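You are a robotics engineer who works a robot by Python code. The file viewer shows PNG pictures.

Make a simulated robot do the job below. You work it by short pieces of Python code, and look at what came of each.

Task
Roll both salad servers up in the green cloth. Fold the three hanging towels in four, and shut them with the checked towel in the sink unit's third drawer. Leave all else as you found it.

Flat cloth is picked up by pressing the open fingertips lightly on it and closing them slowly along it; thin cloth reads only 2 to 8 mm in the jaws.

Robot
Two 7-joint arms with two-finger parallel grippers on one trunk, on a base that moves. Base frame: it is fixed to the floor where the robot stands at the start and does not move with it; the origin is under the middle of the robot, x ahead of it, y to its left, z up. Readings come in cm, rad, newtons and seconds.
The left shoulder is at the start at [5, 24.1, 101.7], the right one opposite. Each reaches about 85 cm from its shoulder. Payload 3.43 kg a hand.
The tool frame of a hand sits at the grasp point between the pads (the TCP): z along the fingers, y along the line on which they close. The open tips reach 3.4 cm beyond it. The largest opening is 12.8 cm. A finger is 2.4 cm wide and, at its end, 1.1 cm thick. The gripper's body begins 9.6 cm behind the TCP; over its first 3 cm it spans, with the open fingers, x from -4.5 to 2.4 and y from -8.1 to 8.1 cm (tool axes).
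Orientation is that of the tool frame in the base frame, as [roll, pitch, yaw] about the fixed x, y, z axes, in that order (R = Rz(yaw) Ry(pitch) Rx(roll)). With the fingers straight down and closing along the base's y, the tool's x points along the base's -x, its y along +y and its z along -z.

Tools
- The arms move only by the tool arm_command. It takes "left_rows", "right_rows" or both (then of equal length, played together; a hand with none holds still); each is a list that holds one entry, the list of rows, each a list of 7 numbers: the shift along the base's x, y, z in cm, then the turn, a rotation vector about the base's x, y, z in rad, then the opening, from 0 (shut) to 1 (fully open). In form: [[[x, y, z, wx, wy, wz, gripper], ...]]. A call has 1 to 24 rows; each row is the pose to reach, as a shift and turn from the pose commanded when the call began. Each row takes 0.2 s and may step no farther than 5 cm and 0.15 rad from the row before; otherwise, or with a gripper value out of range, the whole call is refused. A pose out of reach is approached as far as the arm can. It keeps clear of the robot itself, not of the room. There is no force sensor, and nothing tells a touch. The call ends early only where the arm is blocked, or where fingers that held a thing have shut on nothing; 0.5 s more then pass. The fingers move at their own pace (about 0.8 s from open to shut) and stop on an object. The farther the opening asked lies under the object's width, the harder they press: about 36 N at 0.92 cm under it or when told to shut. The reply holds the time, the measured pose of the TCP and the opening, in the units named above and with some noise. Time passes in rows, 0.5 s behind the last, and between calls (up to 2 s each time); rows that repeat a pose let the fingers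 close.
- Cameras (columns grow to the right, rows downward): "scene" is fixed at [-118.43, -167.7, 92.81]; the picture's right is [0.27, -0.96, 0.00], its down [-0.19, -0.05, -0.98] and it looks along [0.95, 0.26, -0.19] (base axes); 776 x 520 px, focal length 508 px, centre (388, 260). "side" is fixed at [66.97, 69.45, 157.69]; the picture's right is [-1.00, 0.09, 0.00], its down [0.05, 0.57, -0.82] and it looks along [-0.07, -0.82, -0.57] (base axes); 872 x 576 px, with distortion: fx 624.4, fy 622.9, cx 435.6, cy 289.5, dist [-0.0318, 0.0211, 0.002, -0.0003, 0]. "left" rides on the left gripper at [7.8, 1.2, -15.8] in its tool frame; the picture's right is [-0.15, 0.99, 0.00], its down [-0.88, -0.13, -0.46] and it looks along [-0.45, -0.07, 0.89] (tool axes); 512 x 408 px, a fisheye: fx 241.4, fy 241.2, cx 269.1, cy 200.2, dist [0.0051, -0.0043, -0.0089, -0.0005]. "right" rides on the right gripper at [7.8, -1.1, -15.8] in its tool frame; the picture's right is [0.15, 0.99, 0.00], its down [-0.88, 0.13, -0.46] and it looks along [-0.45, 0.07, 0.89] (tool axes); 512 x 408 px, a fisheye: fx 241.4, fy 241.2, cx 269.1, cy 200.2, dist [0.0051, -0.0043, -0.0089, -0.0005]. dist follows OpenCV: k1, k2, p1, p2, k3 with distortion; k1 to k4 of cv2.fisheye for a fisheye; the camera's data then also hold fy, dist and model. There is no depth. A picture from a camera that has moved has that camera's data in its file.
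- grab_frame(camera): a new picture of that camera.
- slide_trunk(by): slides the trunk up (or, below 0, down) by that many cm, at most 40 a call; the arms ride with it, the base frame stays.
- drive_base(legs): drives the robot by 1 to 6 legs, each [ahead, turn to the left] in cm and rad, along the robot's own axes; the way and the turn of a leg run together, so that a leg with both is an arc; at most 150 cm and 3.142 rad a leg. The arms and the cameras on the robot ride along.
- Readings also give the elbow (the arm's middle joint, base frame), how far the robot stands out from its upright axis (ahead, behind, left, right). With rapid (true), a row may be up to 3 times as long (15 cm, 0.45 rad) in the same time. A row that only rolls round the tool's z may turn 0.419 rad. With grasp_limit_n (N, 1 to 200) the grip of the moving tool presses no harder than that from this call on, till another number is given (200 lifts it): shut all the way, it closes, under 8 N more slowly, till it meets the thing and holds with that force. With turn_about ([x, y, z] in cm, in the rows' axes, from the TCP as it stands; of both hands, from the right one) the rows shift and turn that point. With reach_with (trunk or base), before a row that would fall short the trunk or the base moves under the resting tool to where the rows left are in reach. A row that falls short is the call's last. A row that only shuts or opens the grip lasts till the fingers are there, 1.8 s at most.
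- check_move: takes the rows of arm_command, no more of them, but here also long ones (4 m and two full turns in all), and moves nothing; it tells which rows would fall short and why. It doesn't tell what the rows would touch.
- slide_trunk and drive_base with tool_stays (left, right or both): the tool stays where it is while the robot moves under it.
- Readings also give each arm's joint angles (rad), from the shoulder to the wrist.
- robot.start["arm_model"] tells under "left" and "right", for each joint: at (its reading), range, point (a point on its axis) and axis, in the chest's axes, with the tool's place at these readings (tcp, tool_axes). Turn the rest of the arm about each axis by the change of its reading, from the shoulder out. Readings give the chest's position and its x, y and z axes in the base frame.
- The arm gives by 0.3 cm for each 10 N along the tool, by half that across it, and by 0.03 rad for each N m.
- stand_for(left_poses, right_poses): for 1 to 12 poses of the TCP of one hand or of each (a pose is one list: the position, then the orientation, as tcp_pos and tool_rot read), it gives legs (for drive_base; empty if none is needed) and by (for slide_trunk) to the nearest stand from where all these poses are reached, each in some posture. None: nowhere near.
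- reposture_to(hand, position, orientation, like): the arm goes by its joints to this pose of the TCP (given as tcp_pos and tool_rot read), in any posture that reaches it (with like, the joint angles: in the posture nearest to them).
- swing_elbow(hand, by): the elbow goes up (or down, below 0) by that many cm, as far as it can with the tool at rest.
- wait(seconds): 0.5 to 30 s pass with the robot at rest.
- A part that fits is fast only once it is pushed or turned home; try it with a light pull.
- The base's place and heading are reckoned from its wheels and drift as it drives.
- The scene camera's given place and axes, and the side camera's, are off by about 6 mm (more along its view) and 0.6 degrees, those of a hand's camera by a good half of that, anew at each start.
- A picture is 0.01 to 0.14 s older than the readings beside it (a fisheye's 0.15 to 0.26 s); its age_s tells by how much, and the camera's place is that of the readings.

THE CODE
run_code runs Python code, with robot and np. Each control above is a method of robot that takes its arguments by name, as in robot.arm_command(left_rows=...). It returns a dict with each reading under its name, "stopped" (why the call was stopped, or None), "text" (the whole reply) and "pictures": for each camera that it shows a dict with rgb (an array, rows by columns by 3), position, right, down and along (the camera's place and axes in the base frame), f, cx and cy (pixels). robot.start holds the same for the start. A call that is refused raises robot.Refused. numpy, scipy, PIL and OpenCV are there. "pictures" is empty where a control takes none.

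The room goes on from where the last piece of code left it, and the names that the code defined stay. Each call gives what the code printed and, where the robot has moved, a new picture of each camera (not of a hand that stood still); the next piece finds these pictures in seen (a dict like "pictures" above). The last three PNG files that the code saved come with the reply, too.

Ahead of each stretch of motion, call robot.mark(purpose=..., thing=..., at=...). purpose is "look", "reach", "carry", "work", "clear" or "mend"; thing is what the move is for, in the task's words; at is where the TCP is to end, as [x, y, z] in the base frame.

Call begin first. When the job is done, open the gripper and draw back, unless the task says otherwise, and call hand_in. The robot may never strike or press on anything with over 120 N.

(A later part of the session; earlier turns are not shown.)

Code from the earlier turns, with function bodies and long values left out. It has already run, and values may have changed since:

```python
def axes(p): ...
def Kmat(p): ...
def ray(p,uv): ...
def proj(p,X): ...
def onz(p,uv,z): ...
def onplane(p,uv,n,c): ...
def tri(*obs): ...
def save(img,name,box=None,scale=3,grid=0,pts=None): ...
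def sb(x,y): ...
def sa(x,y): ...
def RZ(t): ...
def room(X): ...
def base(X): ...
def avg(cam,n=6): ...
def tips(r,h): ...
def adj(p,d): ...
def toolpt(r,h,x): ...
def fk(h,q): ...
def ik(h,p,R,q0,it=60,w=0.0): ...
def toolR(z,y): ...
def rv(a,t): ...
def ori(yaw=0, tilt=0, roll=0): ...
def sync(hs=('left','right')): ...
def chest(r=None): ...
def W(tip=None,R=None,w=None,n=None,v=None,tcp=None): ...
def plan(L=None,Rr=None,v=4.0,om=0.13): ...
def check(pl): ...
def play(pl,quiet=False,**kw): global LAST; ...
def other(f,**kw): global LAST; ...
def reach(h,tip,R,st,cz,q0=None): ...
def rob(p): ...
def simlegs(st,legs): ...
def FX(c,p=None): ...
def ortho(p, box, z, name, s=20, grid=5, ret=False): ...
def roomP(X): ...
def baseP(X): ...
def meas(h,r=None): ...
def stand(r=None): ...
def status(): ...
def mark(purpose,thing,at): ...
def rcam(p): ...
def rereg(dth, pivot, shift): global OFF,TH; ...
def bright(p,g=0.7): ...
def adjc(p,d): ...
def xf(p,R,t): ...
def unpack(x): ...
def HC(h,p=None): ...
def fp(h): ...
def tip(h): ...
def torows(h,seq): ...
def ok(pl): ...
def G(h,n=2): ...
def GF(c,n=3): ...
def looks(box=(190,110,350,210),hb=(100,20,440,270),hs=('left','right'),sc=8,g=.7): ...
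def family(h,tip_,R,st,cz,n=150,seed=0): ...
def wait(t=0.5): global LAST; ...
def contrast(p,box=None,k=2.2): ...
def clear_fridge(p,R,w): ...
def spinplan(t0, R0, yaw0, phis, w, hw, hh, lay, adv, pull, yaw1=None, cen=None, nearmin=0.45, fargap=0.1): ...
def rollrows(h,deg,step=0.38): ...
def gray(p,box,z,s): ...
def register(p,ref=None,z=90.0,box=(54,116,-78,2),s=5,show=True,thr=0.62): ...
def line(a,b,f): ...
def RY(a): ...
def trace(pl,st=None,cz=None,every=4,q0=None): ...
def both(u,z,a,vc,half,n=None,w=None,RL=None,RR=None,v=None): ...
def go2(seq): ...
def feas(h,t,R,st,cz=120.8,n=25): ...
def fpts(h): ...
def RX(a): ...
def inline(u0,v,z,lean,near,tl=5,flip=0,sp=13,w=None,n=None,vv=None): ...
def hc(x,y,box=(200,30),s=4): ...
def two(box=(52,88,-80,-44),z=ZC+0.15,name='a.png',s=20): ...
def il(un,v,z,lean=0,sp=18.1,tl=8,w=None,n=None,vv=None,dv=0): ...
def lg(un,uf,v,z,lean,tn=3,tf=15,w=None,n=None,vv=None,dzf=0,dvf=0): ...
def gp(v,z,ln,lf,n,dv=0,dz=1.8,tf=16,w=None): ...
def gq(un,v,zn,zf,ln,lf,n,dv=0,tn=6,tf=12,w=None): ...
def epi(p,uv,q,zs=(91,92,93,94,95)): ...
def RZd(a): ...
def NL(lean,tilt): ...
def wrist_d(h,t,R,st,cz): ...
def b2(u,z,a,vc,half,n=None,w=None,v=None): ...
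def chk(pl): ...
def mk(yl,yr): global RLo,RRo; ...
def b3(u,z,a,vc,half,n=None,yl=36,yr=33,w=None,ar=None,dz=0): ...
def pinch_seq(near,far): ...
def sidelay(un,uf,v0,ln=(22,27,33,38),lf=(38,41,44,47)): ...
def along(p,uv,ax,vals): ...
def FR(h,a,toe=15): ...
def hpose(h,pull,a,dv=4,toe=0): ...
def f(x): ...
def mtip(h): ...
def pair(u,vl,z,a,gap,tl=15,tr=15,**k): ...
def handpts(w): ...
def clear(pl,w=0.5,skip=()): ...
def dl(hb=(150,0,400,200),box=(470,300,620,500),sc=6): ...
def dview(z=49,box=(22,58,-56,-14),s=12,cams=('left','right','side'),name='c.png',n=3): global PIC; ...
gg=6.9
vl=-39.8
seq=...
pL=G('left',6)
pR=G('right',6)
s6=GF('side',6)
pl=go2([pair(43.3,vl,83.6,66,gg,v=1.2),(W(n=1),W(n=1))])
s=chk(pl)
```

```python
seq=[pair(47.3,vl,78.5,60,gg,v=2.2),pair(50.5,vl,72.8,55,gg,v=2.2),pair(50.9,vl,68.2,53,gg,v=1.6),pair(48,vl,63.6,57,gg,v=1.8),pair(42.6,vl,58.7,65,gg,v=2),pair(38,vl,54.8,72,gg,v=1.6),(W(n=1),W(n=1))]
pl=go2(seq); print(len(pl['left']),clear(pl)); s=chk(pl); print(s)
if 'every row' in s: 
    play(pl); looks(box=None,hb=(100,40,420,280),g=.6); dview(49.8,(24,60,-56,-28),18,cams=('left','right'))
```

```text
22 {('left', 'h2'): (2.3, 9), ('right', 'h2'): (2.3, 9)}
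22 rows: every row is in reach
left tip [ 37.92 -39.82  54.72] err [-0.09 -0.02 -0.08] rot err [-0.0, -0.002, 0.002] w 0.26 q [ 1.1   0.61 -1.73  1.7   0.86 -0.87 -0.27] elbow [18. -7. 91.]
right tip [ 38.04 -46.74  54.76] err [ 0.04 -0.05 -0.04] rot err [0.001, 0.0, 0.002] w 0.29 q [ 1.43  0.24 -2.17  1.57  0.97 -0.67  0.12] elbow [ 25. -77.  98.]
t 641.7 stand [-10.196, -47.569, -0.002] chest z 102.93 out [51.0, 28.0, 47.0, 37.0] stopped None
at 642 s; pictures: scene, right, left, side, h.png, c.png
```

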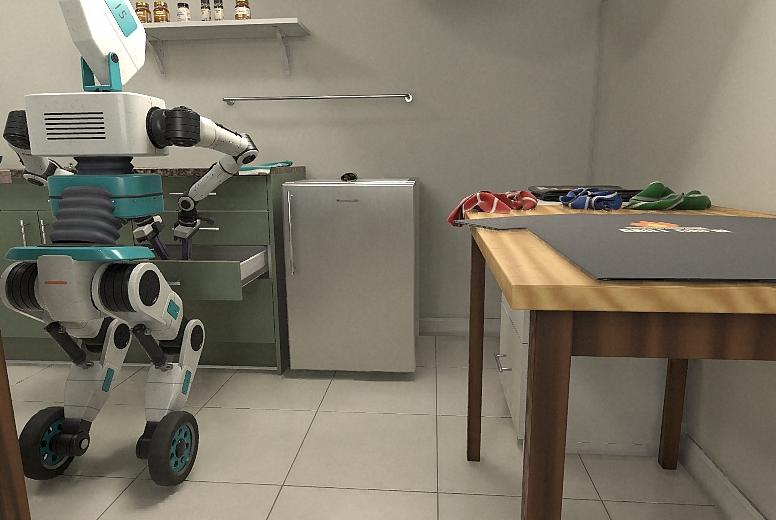

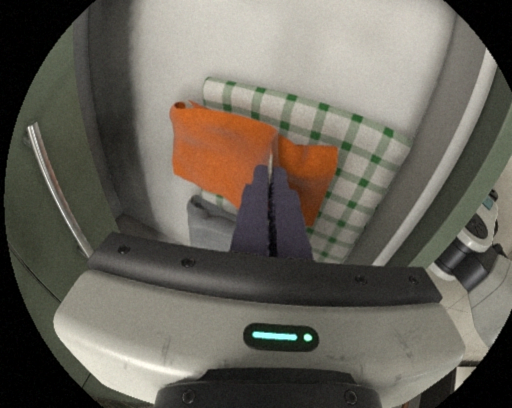

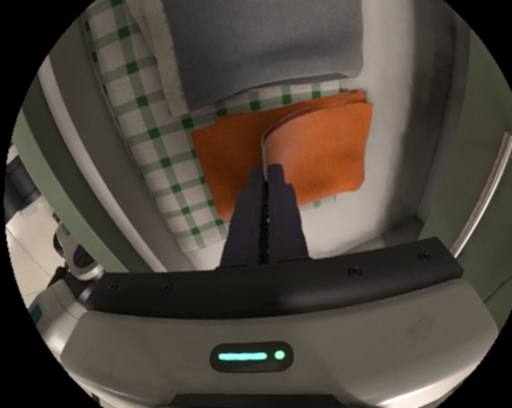

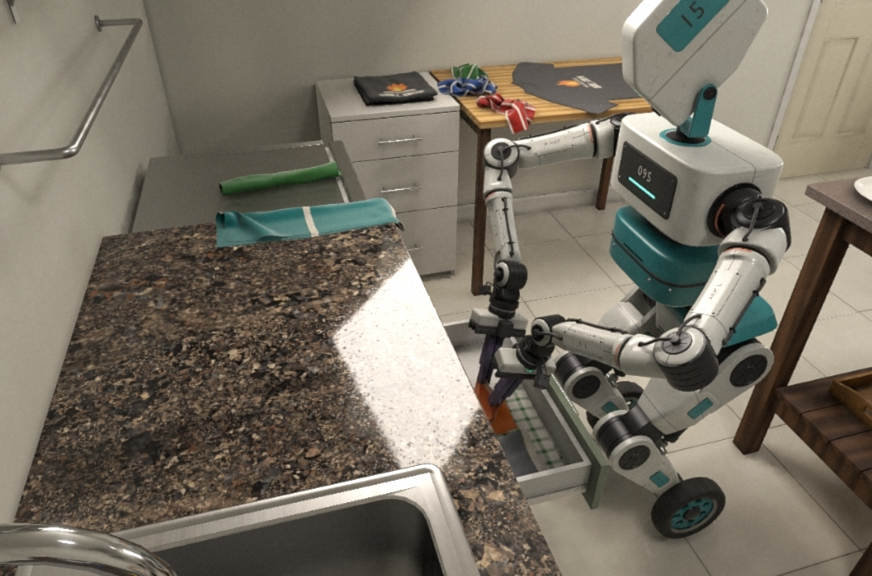

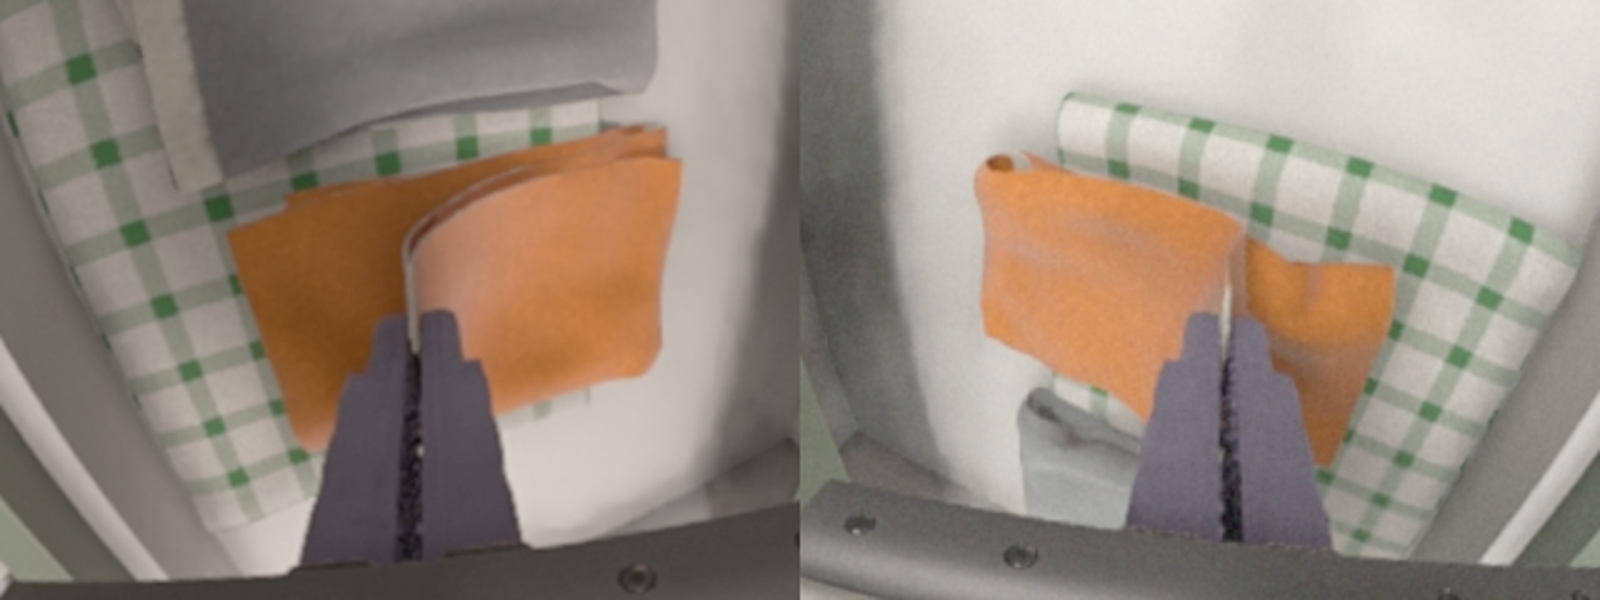

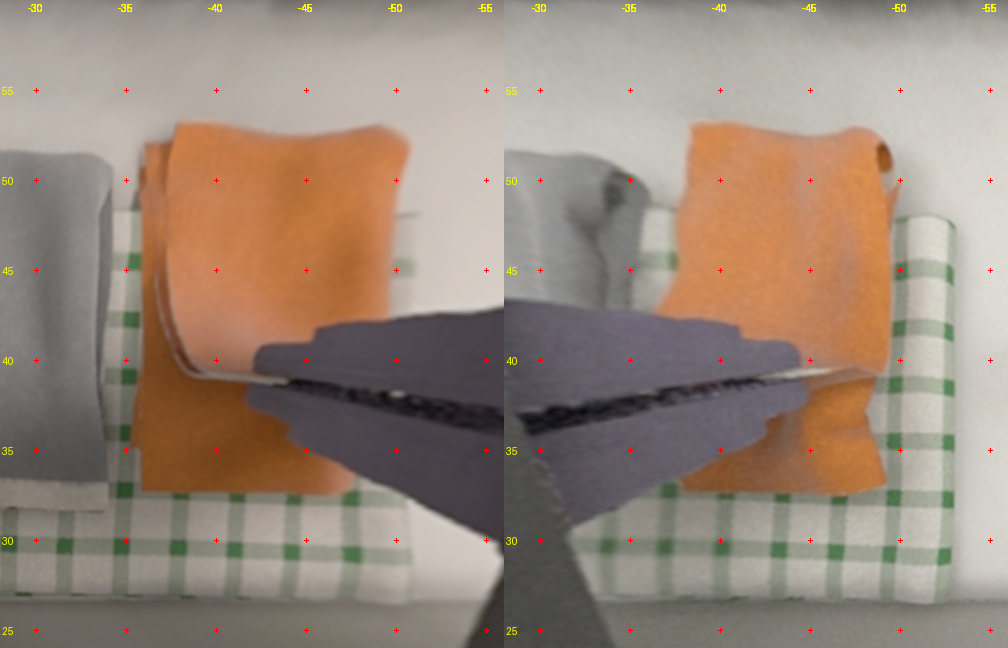

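```python
pl=go2([pair(36.0,vl+0.6,51.0,76,gg,v=1.3),(W(n=1),W(n=1))]); print(clear(pl)); play(pl,quiet=True)
mark('clear','orange towel',(34.2,-38.4,59))
seq=[(W(w=2.2,n=2),W(w=2.2,n=2)),pair(34.9,vl+0.6,55.5,76,gg,v=1.5),pair(37.5,-45,65,66,gg,w=3),pair(44,-59.5,80,32,gg,w=6),pair(47.5,-67.6,91.0,0,gg,w=9),(W(n=1),W(n=1))]
pl=go2(seq); print(len(pl['left']),clear(pl,2.2)); s=chk(pl); print(s)
if 'every row' in s:
    play(pl); dl(hb=(180,60,360,260),box=(440,330,620,500))
```

```text
{('left', 'front'): (1.9, 3), ('left', 'floor'): (2.6, 4), ('right', 'front'): (1.9, 3), ('right', 'floor'): (2.6, 4)}
21 {('left', 'front'): (1.9, 0), ('left', 'floor'): (2.4, 1), ('right', 'front'): (1.9, 0), ('right', 'floor'): (2.4, 1)}
21 rows: every row is in reach
left tip [ 47.42 -67.63  90.91] err [-0.08 -0.03 -0.08] rot err [0.003, 0.003, -0.001] w 8.98 q [ 1.44 -0.2  -1.83  1.51 -0.13 -1.48  0.24] elbow [ 24. -32.  98.]
right tip [ 47.49 -74.57  90.93] err [-0.01 -0.07 -0.06] rot err [-0.003, 0.001, -0.001] w 8.98 q [ 1.58  1.39 -2.04  2.22 -0.74 -0.7   0.57] elbow [   2. -102.  102.]
t 648.5 stand [-10.196, -47.569, -0.002] chest z 102.82 out [58.0, 28.0, 30.0, 61.0] stopped None
at 648 s; pictures: scene, right, left, side, h.png, s.png
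```

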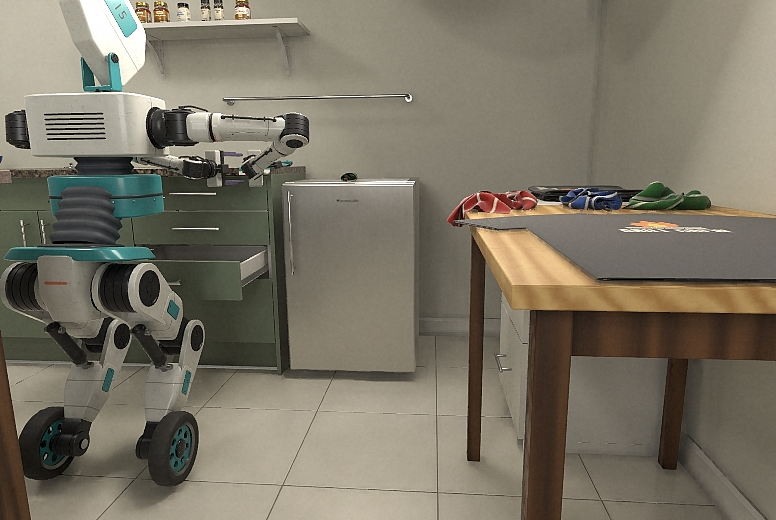

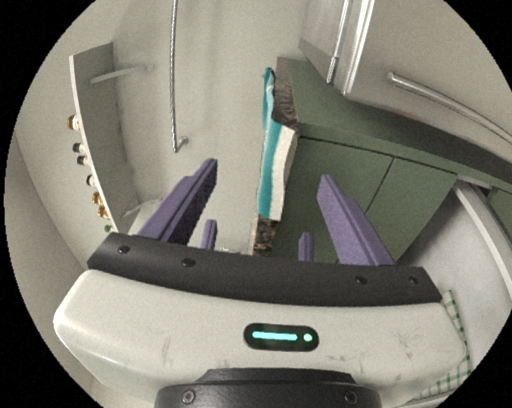

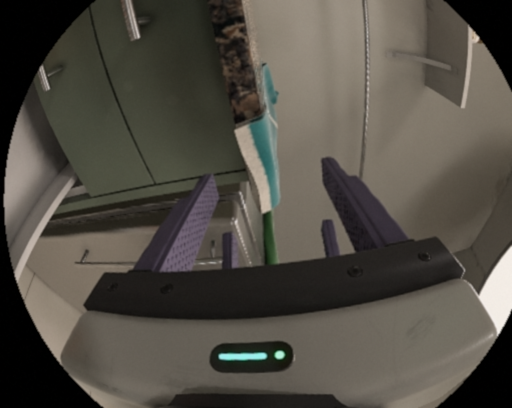

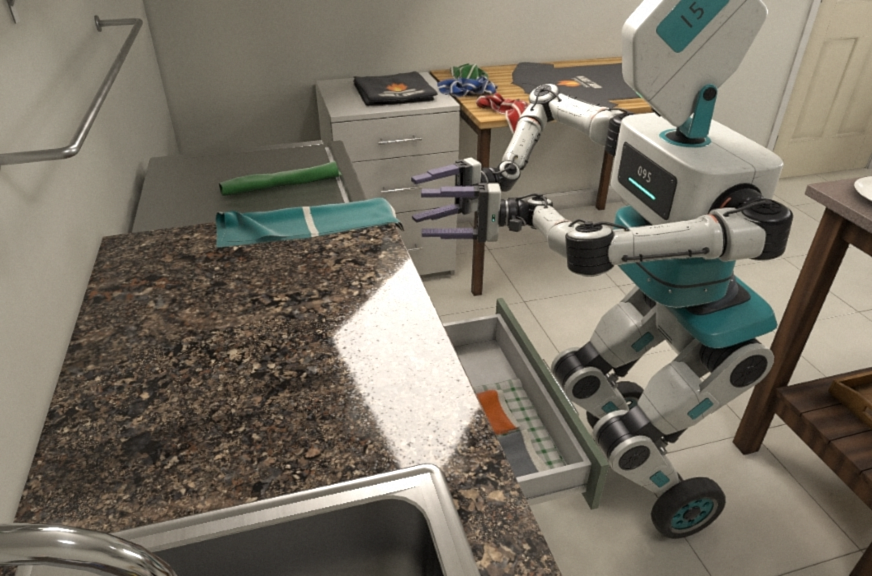

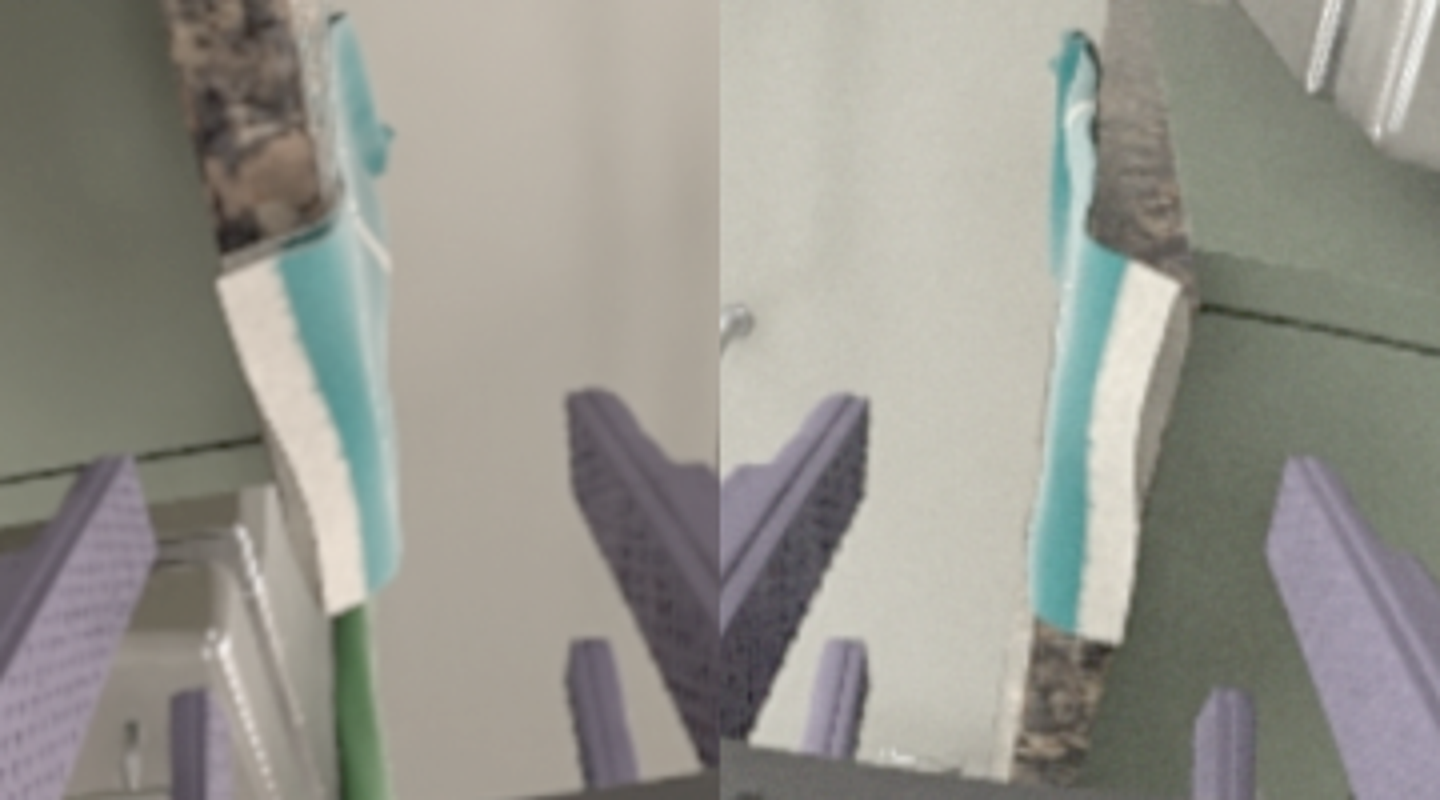

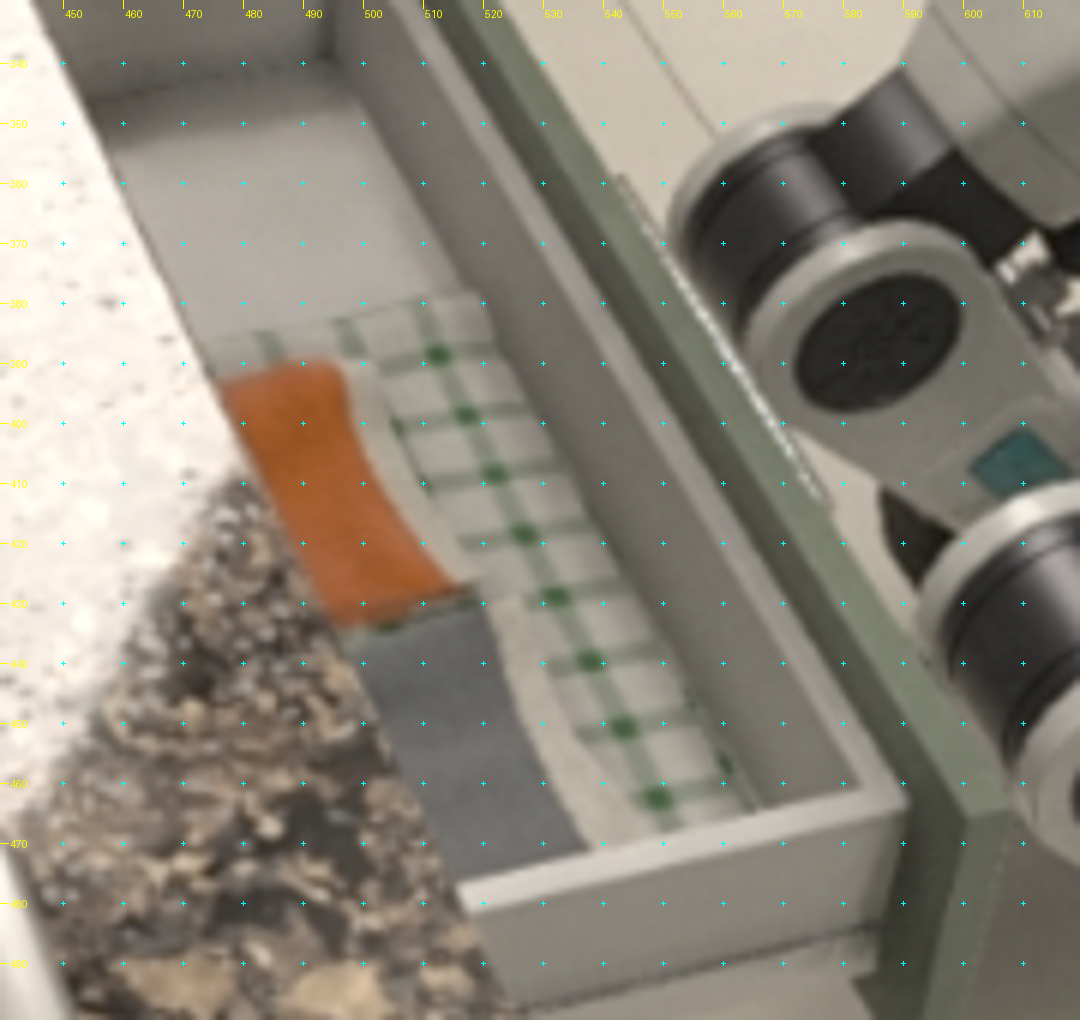

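```python
pL=G('left',5); pR=G('right',5)
save(bright(pL,.6),'a.png',(222,105,292,225),9,10)
save(bright(pR,.6),'b.png',(245,110,315,230),9,10)
print('upper L',tri((pL,(234.3,130)),(pR,(280.3,220))),'fold',tri((pL,(262,213)),(pR,(294.5,130.5))))
```

```text
upper L (array([ 51.96, -64.84,  88.26]), [0.01, 0.01]) fold (array([ 52.78, -76.98,  88.95]), [0.0, 0.0])
at 648 s; pictures: a.png, b.png
```

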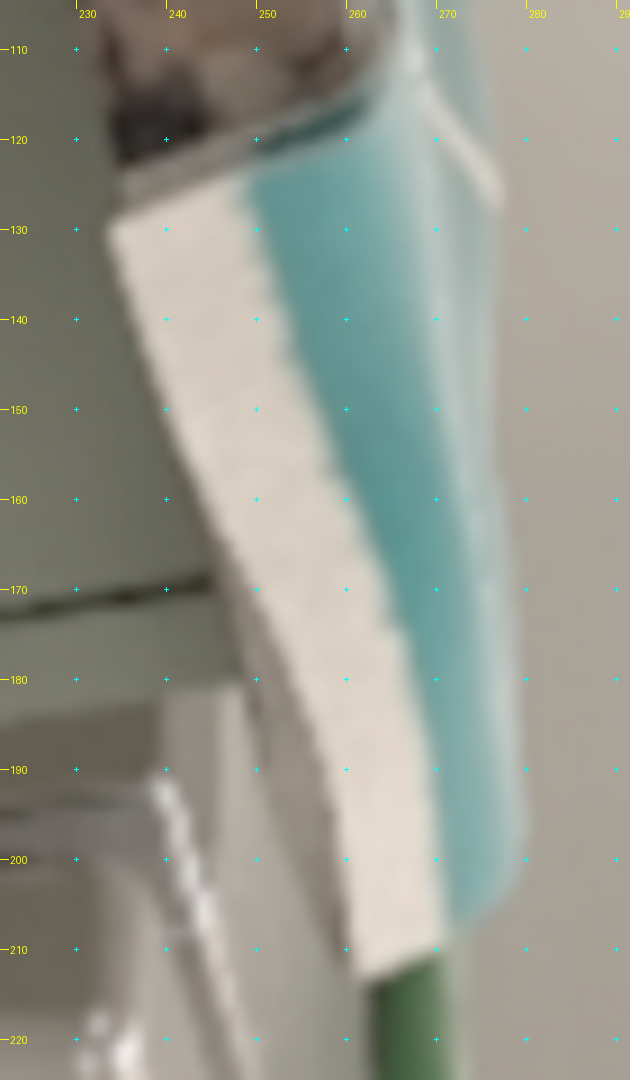

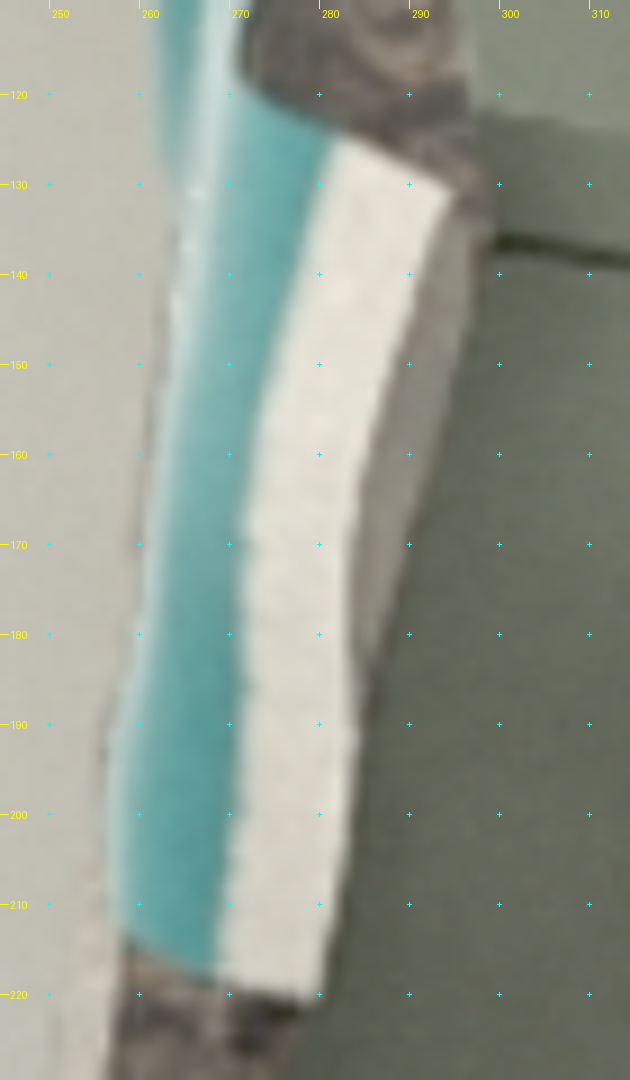

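```python
mark('reach','teal towel',(50.5,-66.7,91.2))
gg=6.9; vl=-67.6
RL,RR=FR('left',0),FR('right',0)
seq=[pair(53.9,vl,90.7,0,gg,v=2.2,w=7.2),(W(n=1),W(n=1)),
 (W((53.7,vl,92.3),n=1),W((53.9,vl-gg,91.3),n=1)),
 (W((53.0,vl,93.4),n=1),W((53.8,vl-gg,92.3),n=1)),
 (W((52.9,vl,94.1),n=1),W((53.1,vl-gg,93.3),n=1)),
 (W(n=1),W((52.9,vl-gg,94.1),n=1)),(W(n=1),W(n=1))]
pl=go2(seq); s=chk(pl); print(s,clear(pl,7.2))
if 'every row' in s: play(pl)
looks(box=(350,160,480,260),hb=(180,90,360,250),sc=8,g=.6)
```

```text
9 rows: every row is in reach {('left', 'slab'): (0.4, 4), ('right', 'slab'): (0.3, 5)}
left tip [ 52.82 -67.6   94.06] err [-0.08 -0.   -0.04] rot err [0.004, 0.0, 0.003] w 7.15 q [ 1.51 -0.19 -1.78  1.37 -0.07 -1.32  0.21] elbow [ 25. -31. 100.]
right tip [ 52.93 -74.48  94.12] err [0.04 0.01 0.02] rot err [-0.003, -0.001, 0.003] w 7.08 q [ 1.7   1.27 -2.    2.07 -0.57 -0.61  0.53] elbow [   5. -101.  103.]
t 650.5 stand [-10.196, -47.569, -0.002] chest z 102.47 out [64.0, 28.0, 30.0, 60.0] stopped None
at 651 s; pictures: scene, right, left, side, h.png, s.png
```

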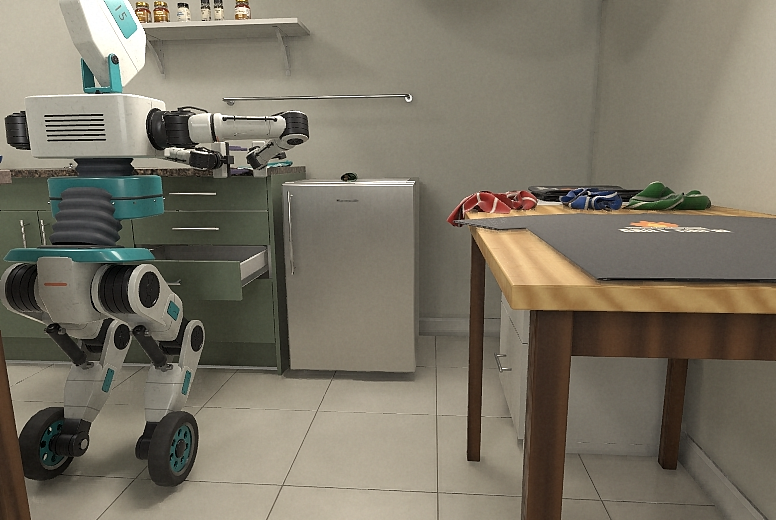

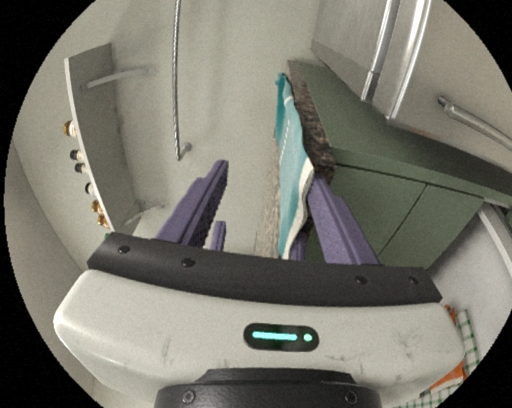

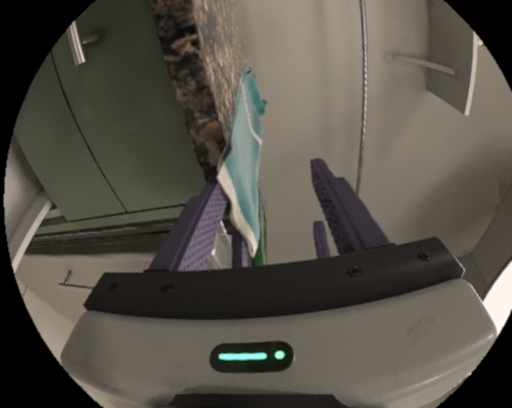

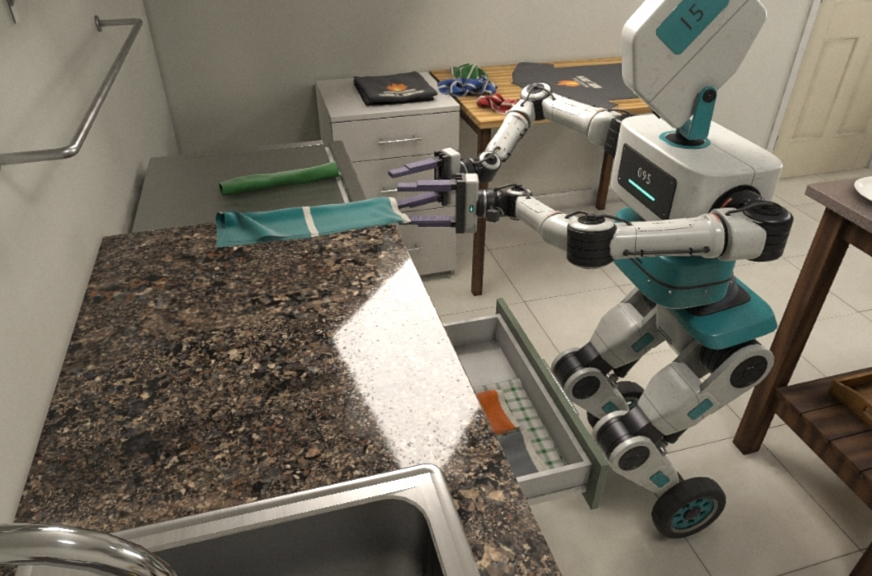

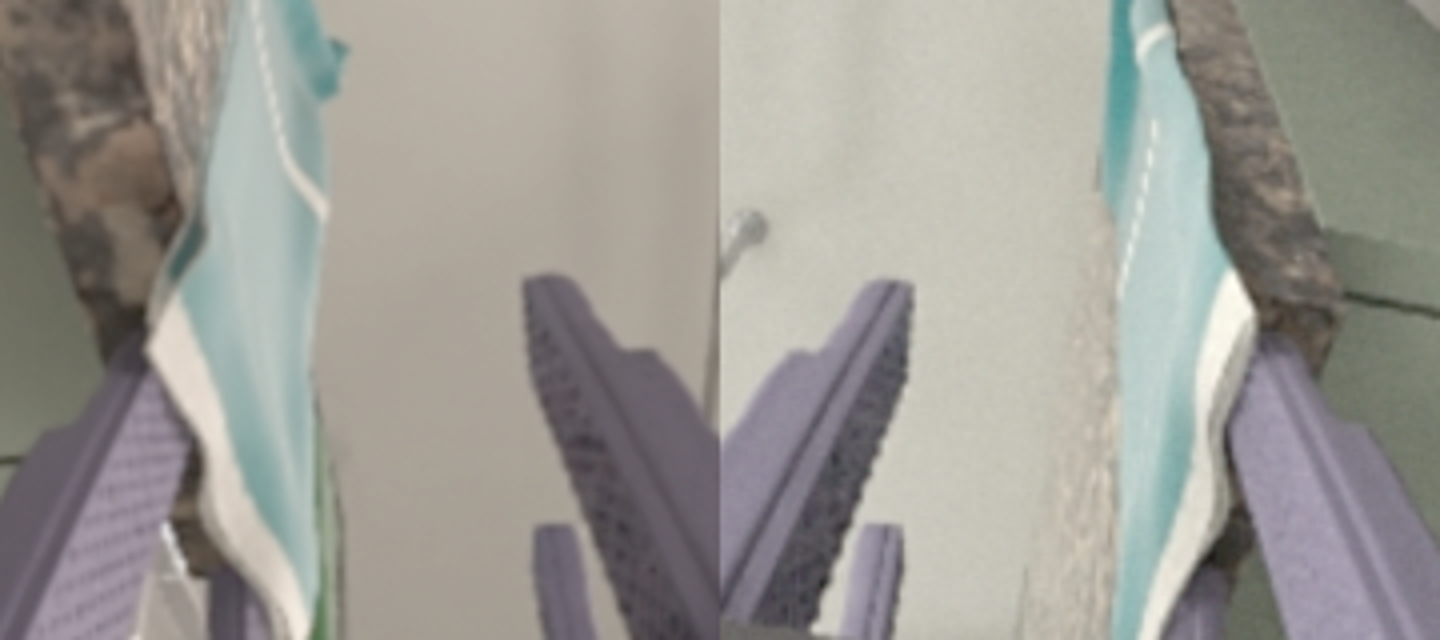

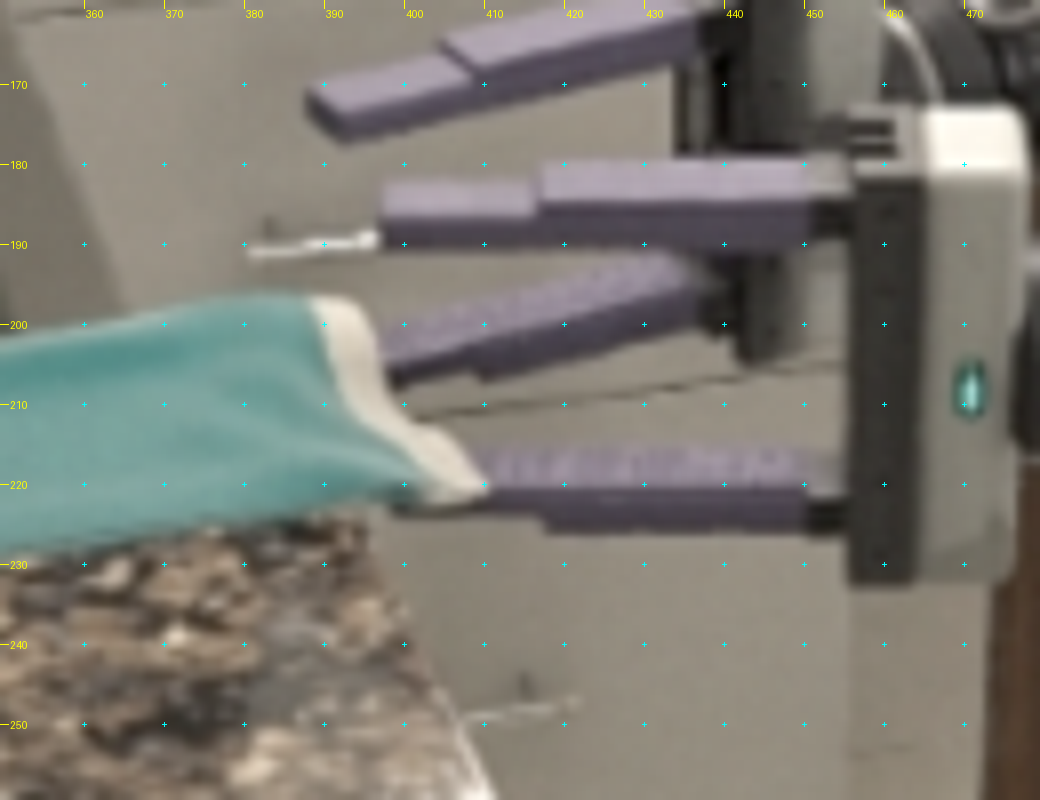

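```python
seq=[pair(53.3,vl,94.1,0,gg,n=1,w=5.2),pair(53.7,vl,93.4,0,gg,n=1,w=3.4),pair(53.85,vl,92.6,0,gg,n=1,w=1.6),pair(53.85,vl,91.9,0,gg,n=1,w=0),pair(53.85,vl,91.5,0,gg,n=1,w=0),(W(n=3),W(n=3))]
pl=go2(seq); s=chk(pl); print(s)
if 'every row' in s: play(pl)
looks(box=(350,160,480,260),hb=(200,100,340,240),sc=8,g=.6)
```

```text
8 rows: every row is in reach
left tip [ 53.77 -67.62  91.39] err [-0.07 -0.   -0.1 ] rot err [0.003, 0.002, -0.004] w 0.29 q [ 1.46 -0.2  -1.82  1.31 -0.13 -1.27  0.26] elbow [ 25. -32.  99.]
right tip [ 53.87 -74.54  91.49] err [ 0.03 -0.06 -0.02] rot err [-0.001, -0.002, 0.005] w 0.29 q [ 1.61  1.23 -2.    2.   -0.7  -0.64  0.64] elbow [   7. -100.  102.]
t 652.6 stand [-10.196, -47.569, -0.002] chest z 102.75 out [64.0, 28.0, 30.0, 59.0] stopped None
at 653 s; pictures: scene, right, left, side, h.png, s.png
```

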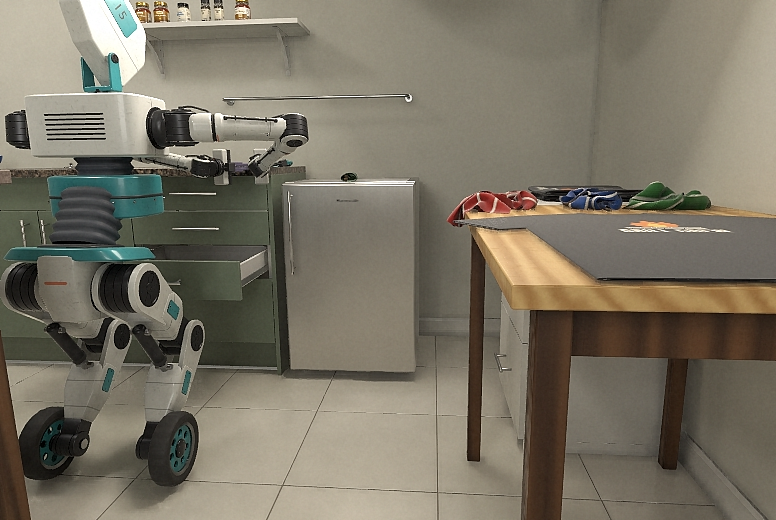

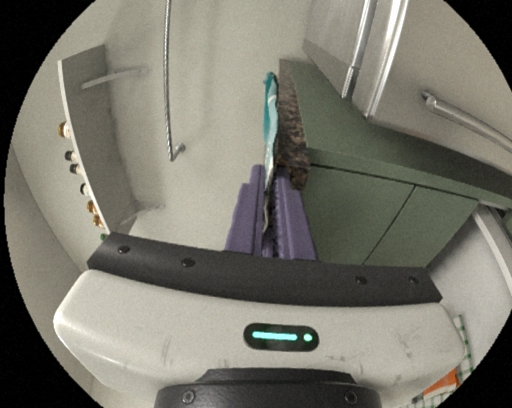

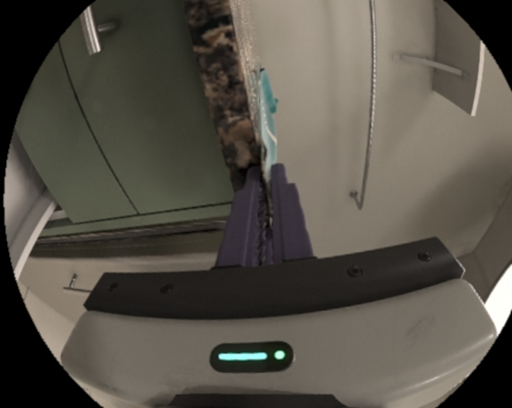

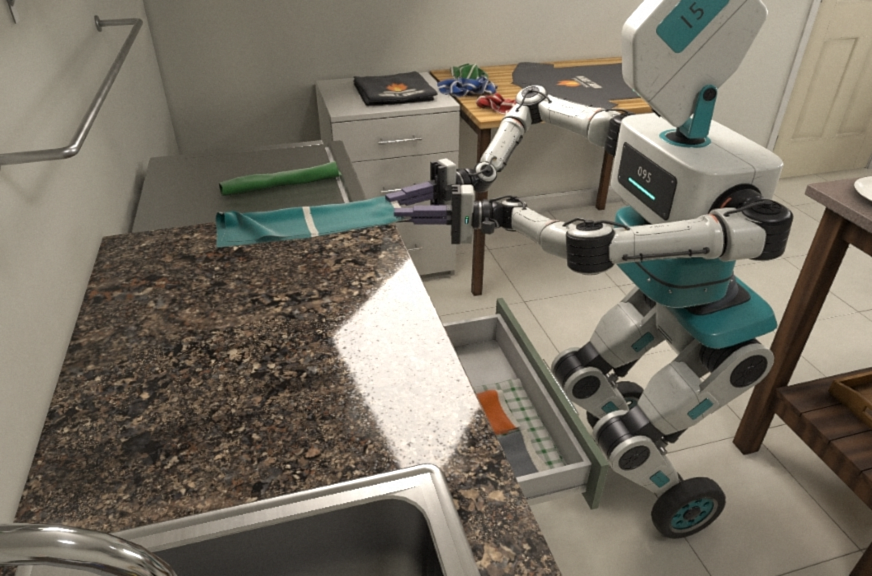

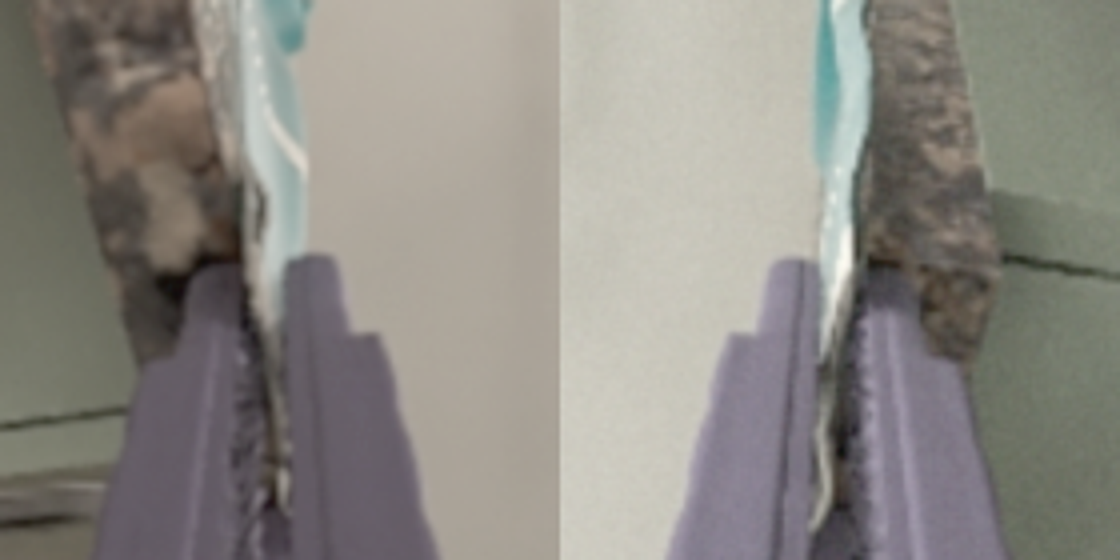

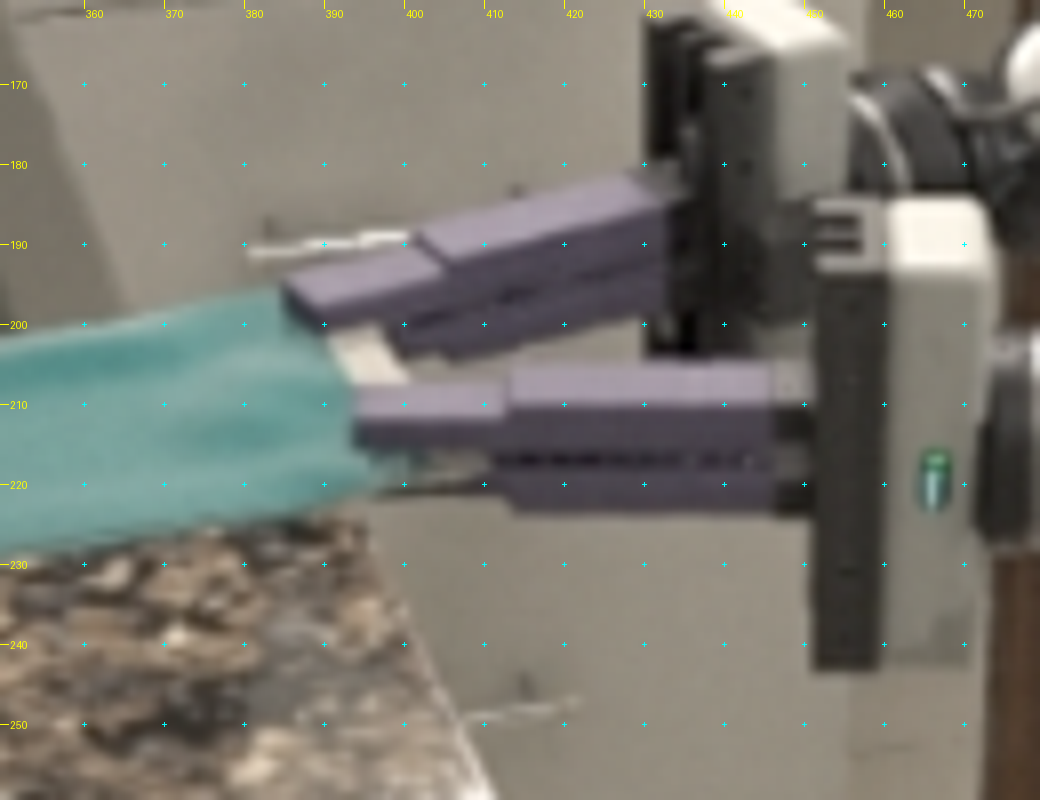

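```python
mark('carry','teal towel',(28,-56.7,95))
vl=-57.7
seq=[pair(51.2,-67.3,95.5,8,gg,v=2),pair(47.5,-66,106,20,gg,v=3),pair(45.5,-64.5,119,32,gg,v=3.5),pair(44,-63.5,127.3,40,gg,v=2.5),pair(41,-62.7,128.8,45,gg,v=1.6),pair(37,-61,122,55,gg,v=2.8),pair(32,-58.8,103,70,gg,v=3.8),pair(28.8,vl,91.8,77,gg,v=2),(W(n=1),W(n=1))]
pl=go2(seq); print(len(pl['left']),clear(pl)); s=chk(pl); print(s)
if 'every row' in s: 
    play(pl)
    looks(box=(440,170,590,420),hb=(160,0,400,200),sc=5,g=.6)
```

```text
34 {('left', 'slab'): (1.3, 0), ('right', 'slab'): (1.3, 0)}
34 rows: left hand would fall short: row 10, 11, 12, 13, 14 (row 10: the arm would meet the robot's body; short by 2.2 cm and 0.035 rad; another posture of the arm reaches the last pose; with reach_with the robot looks for a place
at 653 s; pictures: scene, side
```

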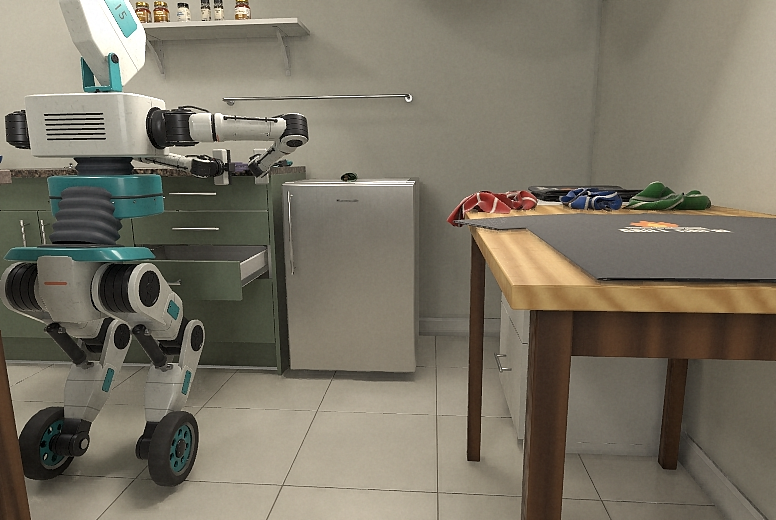

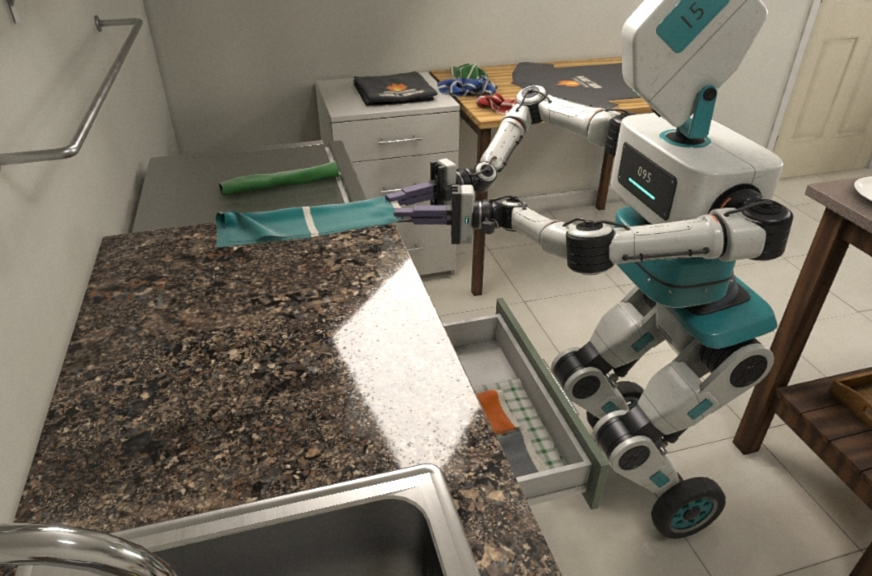

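```python
best=None
for dv,u2,a2 in ((3,47,36),(5,47,36),(7,47,36),(7,49,30),(9,49,30)):
    seq=[pair(51.4,-67.2,95.5,8,gg,v=2),pair(u2+2,-66-dv*-0.35,106,a2*0.5,gg,v=3),pair(u2+1,-64.5+dv*0.7,119,a2*0.8,gg,v=3.5),pair(u2,-63.5+dv,127.6,a2,gg,v=2.5),pair(u2-4,-62.7+dv,129.2,a2+6,gg,v=1.6),pair(38.5,-60.5+dv*0.6,122,53,gg,v=2.8),pair(32.5,-58+dv*0.2,103,70,gg,v=3.8),pair(28.8,vl,91.8,77,gg,v=2),(W(n=1),W(n=1))]
    pl=go2(seq); s=chk(pl); print(dv,u2,a2,s[:150])
    if 'every row' in s: best=pl; break
if best is not None:
    play(best)
    looks(box=(440,170,590,420),hb=(160,0,400,200),sc=5,g=.6)
```

```text
3 47 36 35 rows: every row is in reach
left tip [ 30.12 -58.    91.04] err [ 1.22 -0.3  -0.79] rot err [-0.0, -0.033, -0.002] w 0.29 q [ 1.84  0.13 -1.4   1.76  1.6  -1.47  0.06] elbow [ 25. -21. 111.]
right tip [ 28.79 -64.63  91.7 ] err [-0.01 -0.02 -0.1 ] rot err [-0.004, 0.002, -0.001] w 0.26 q [ 2.41  1.02 -1.99  2.18  2.01 -1.26 -0.51] elbow [  7. -97. 116.]
t 661.8 stand [-10.196, -47.569, -0.002] chest z 102.8 out [44.0, 28.0, 32.0, 56.0] stopped None
at 663 s; pictures: scene, right, left, side, h.png, s.png
```

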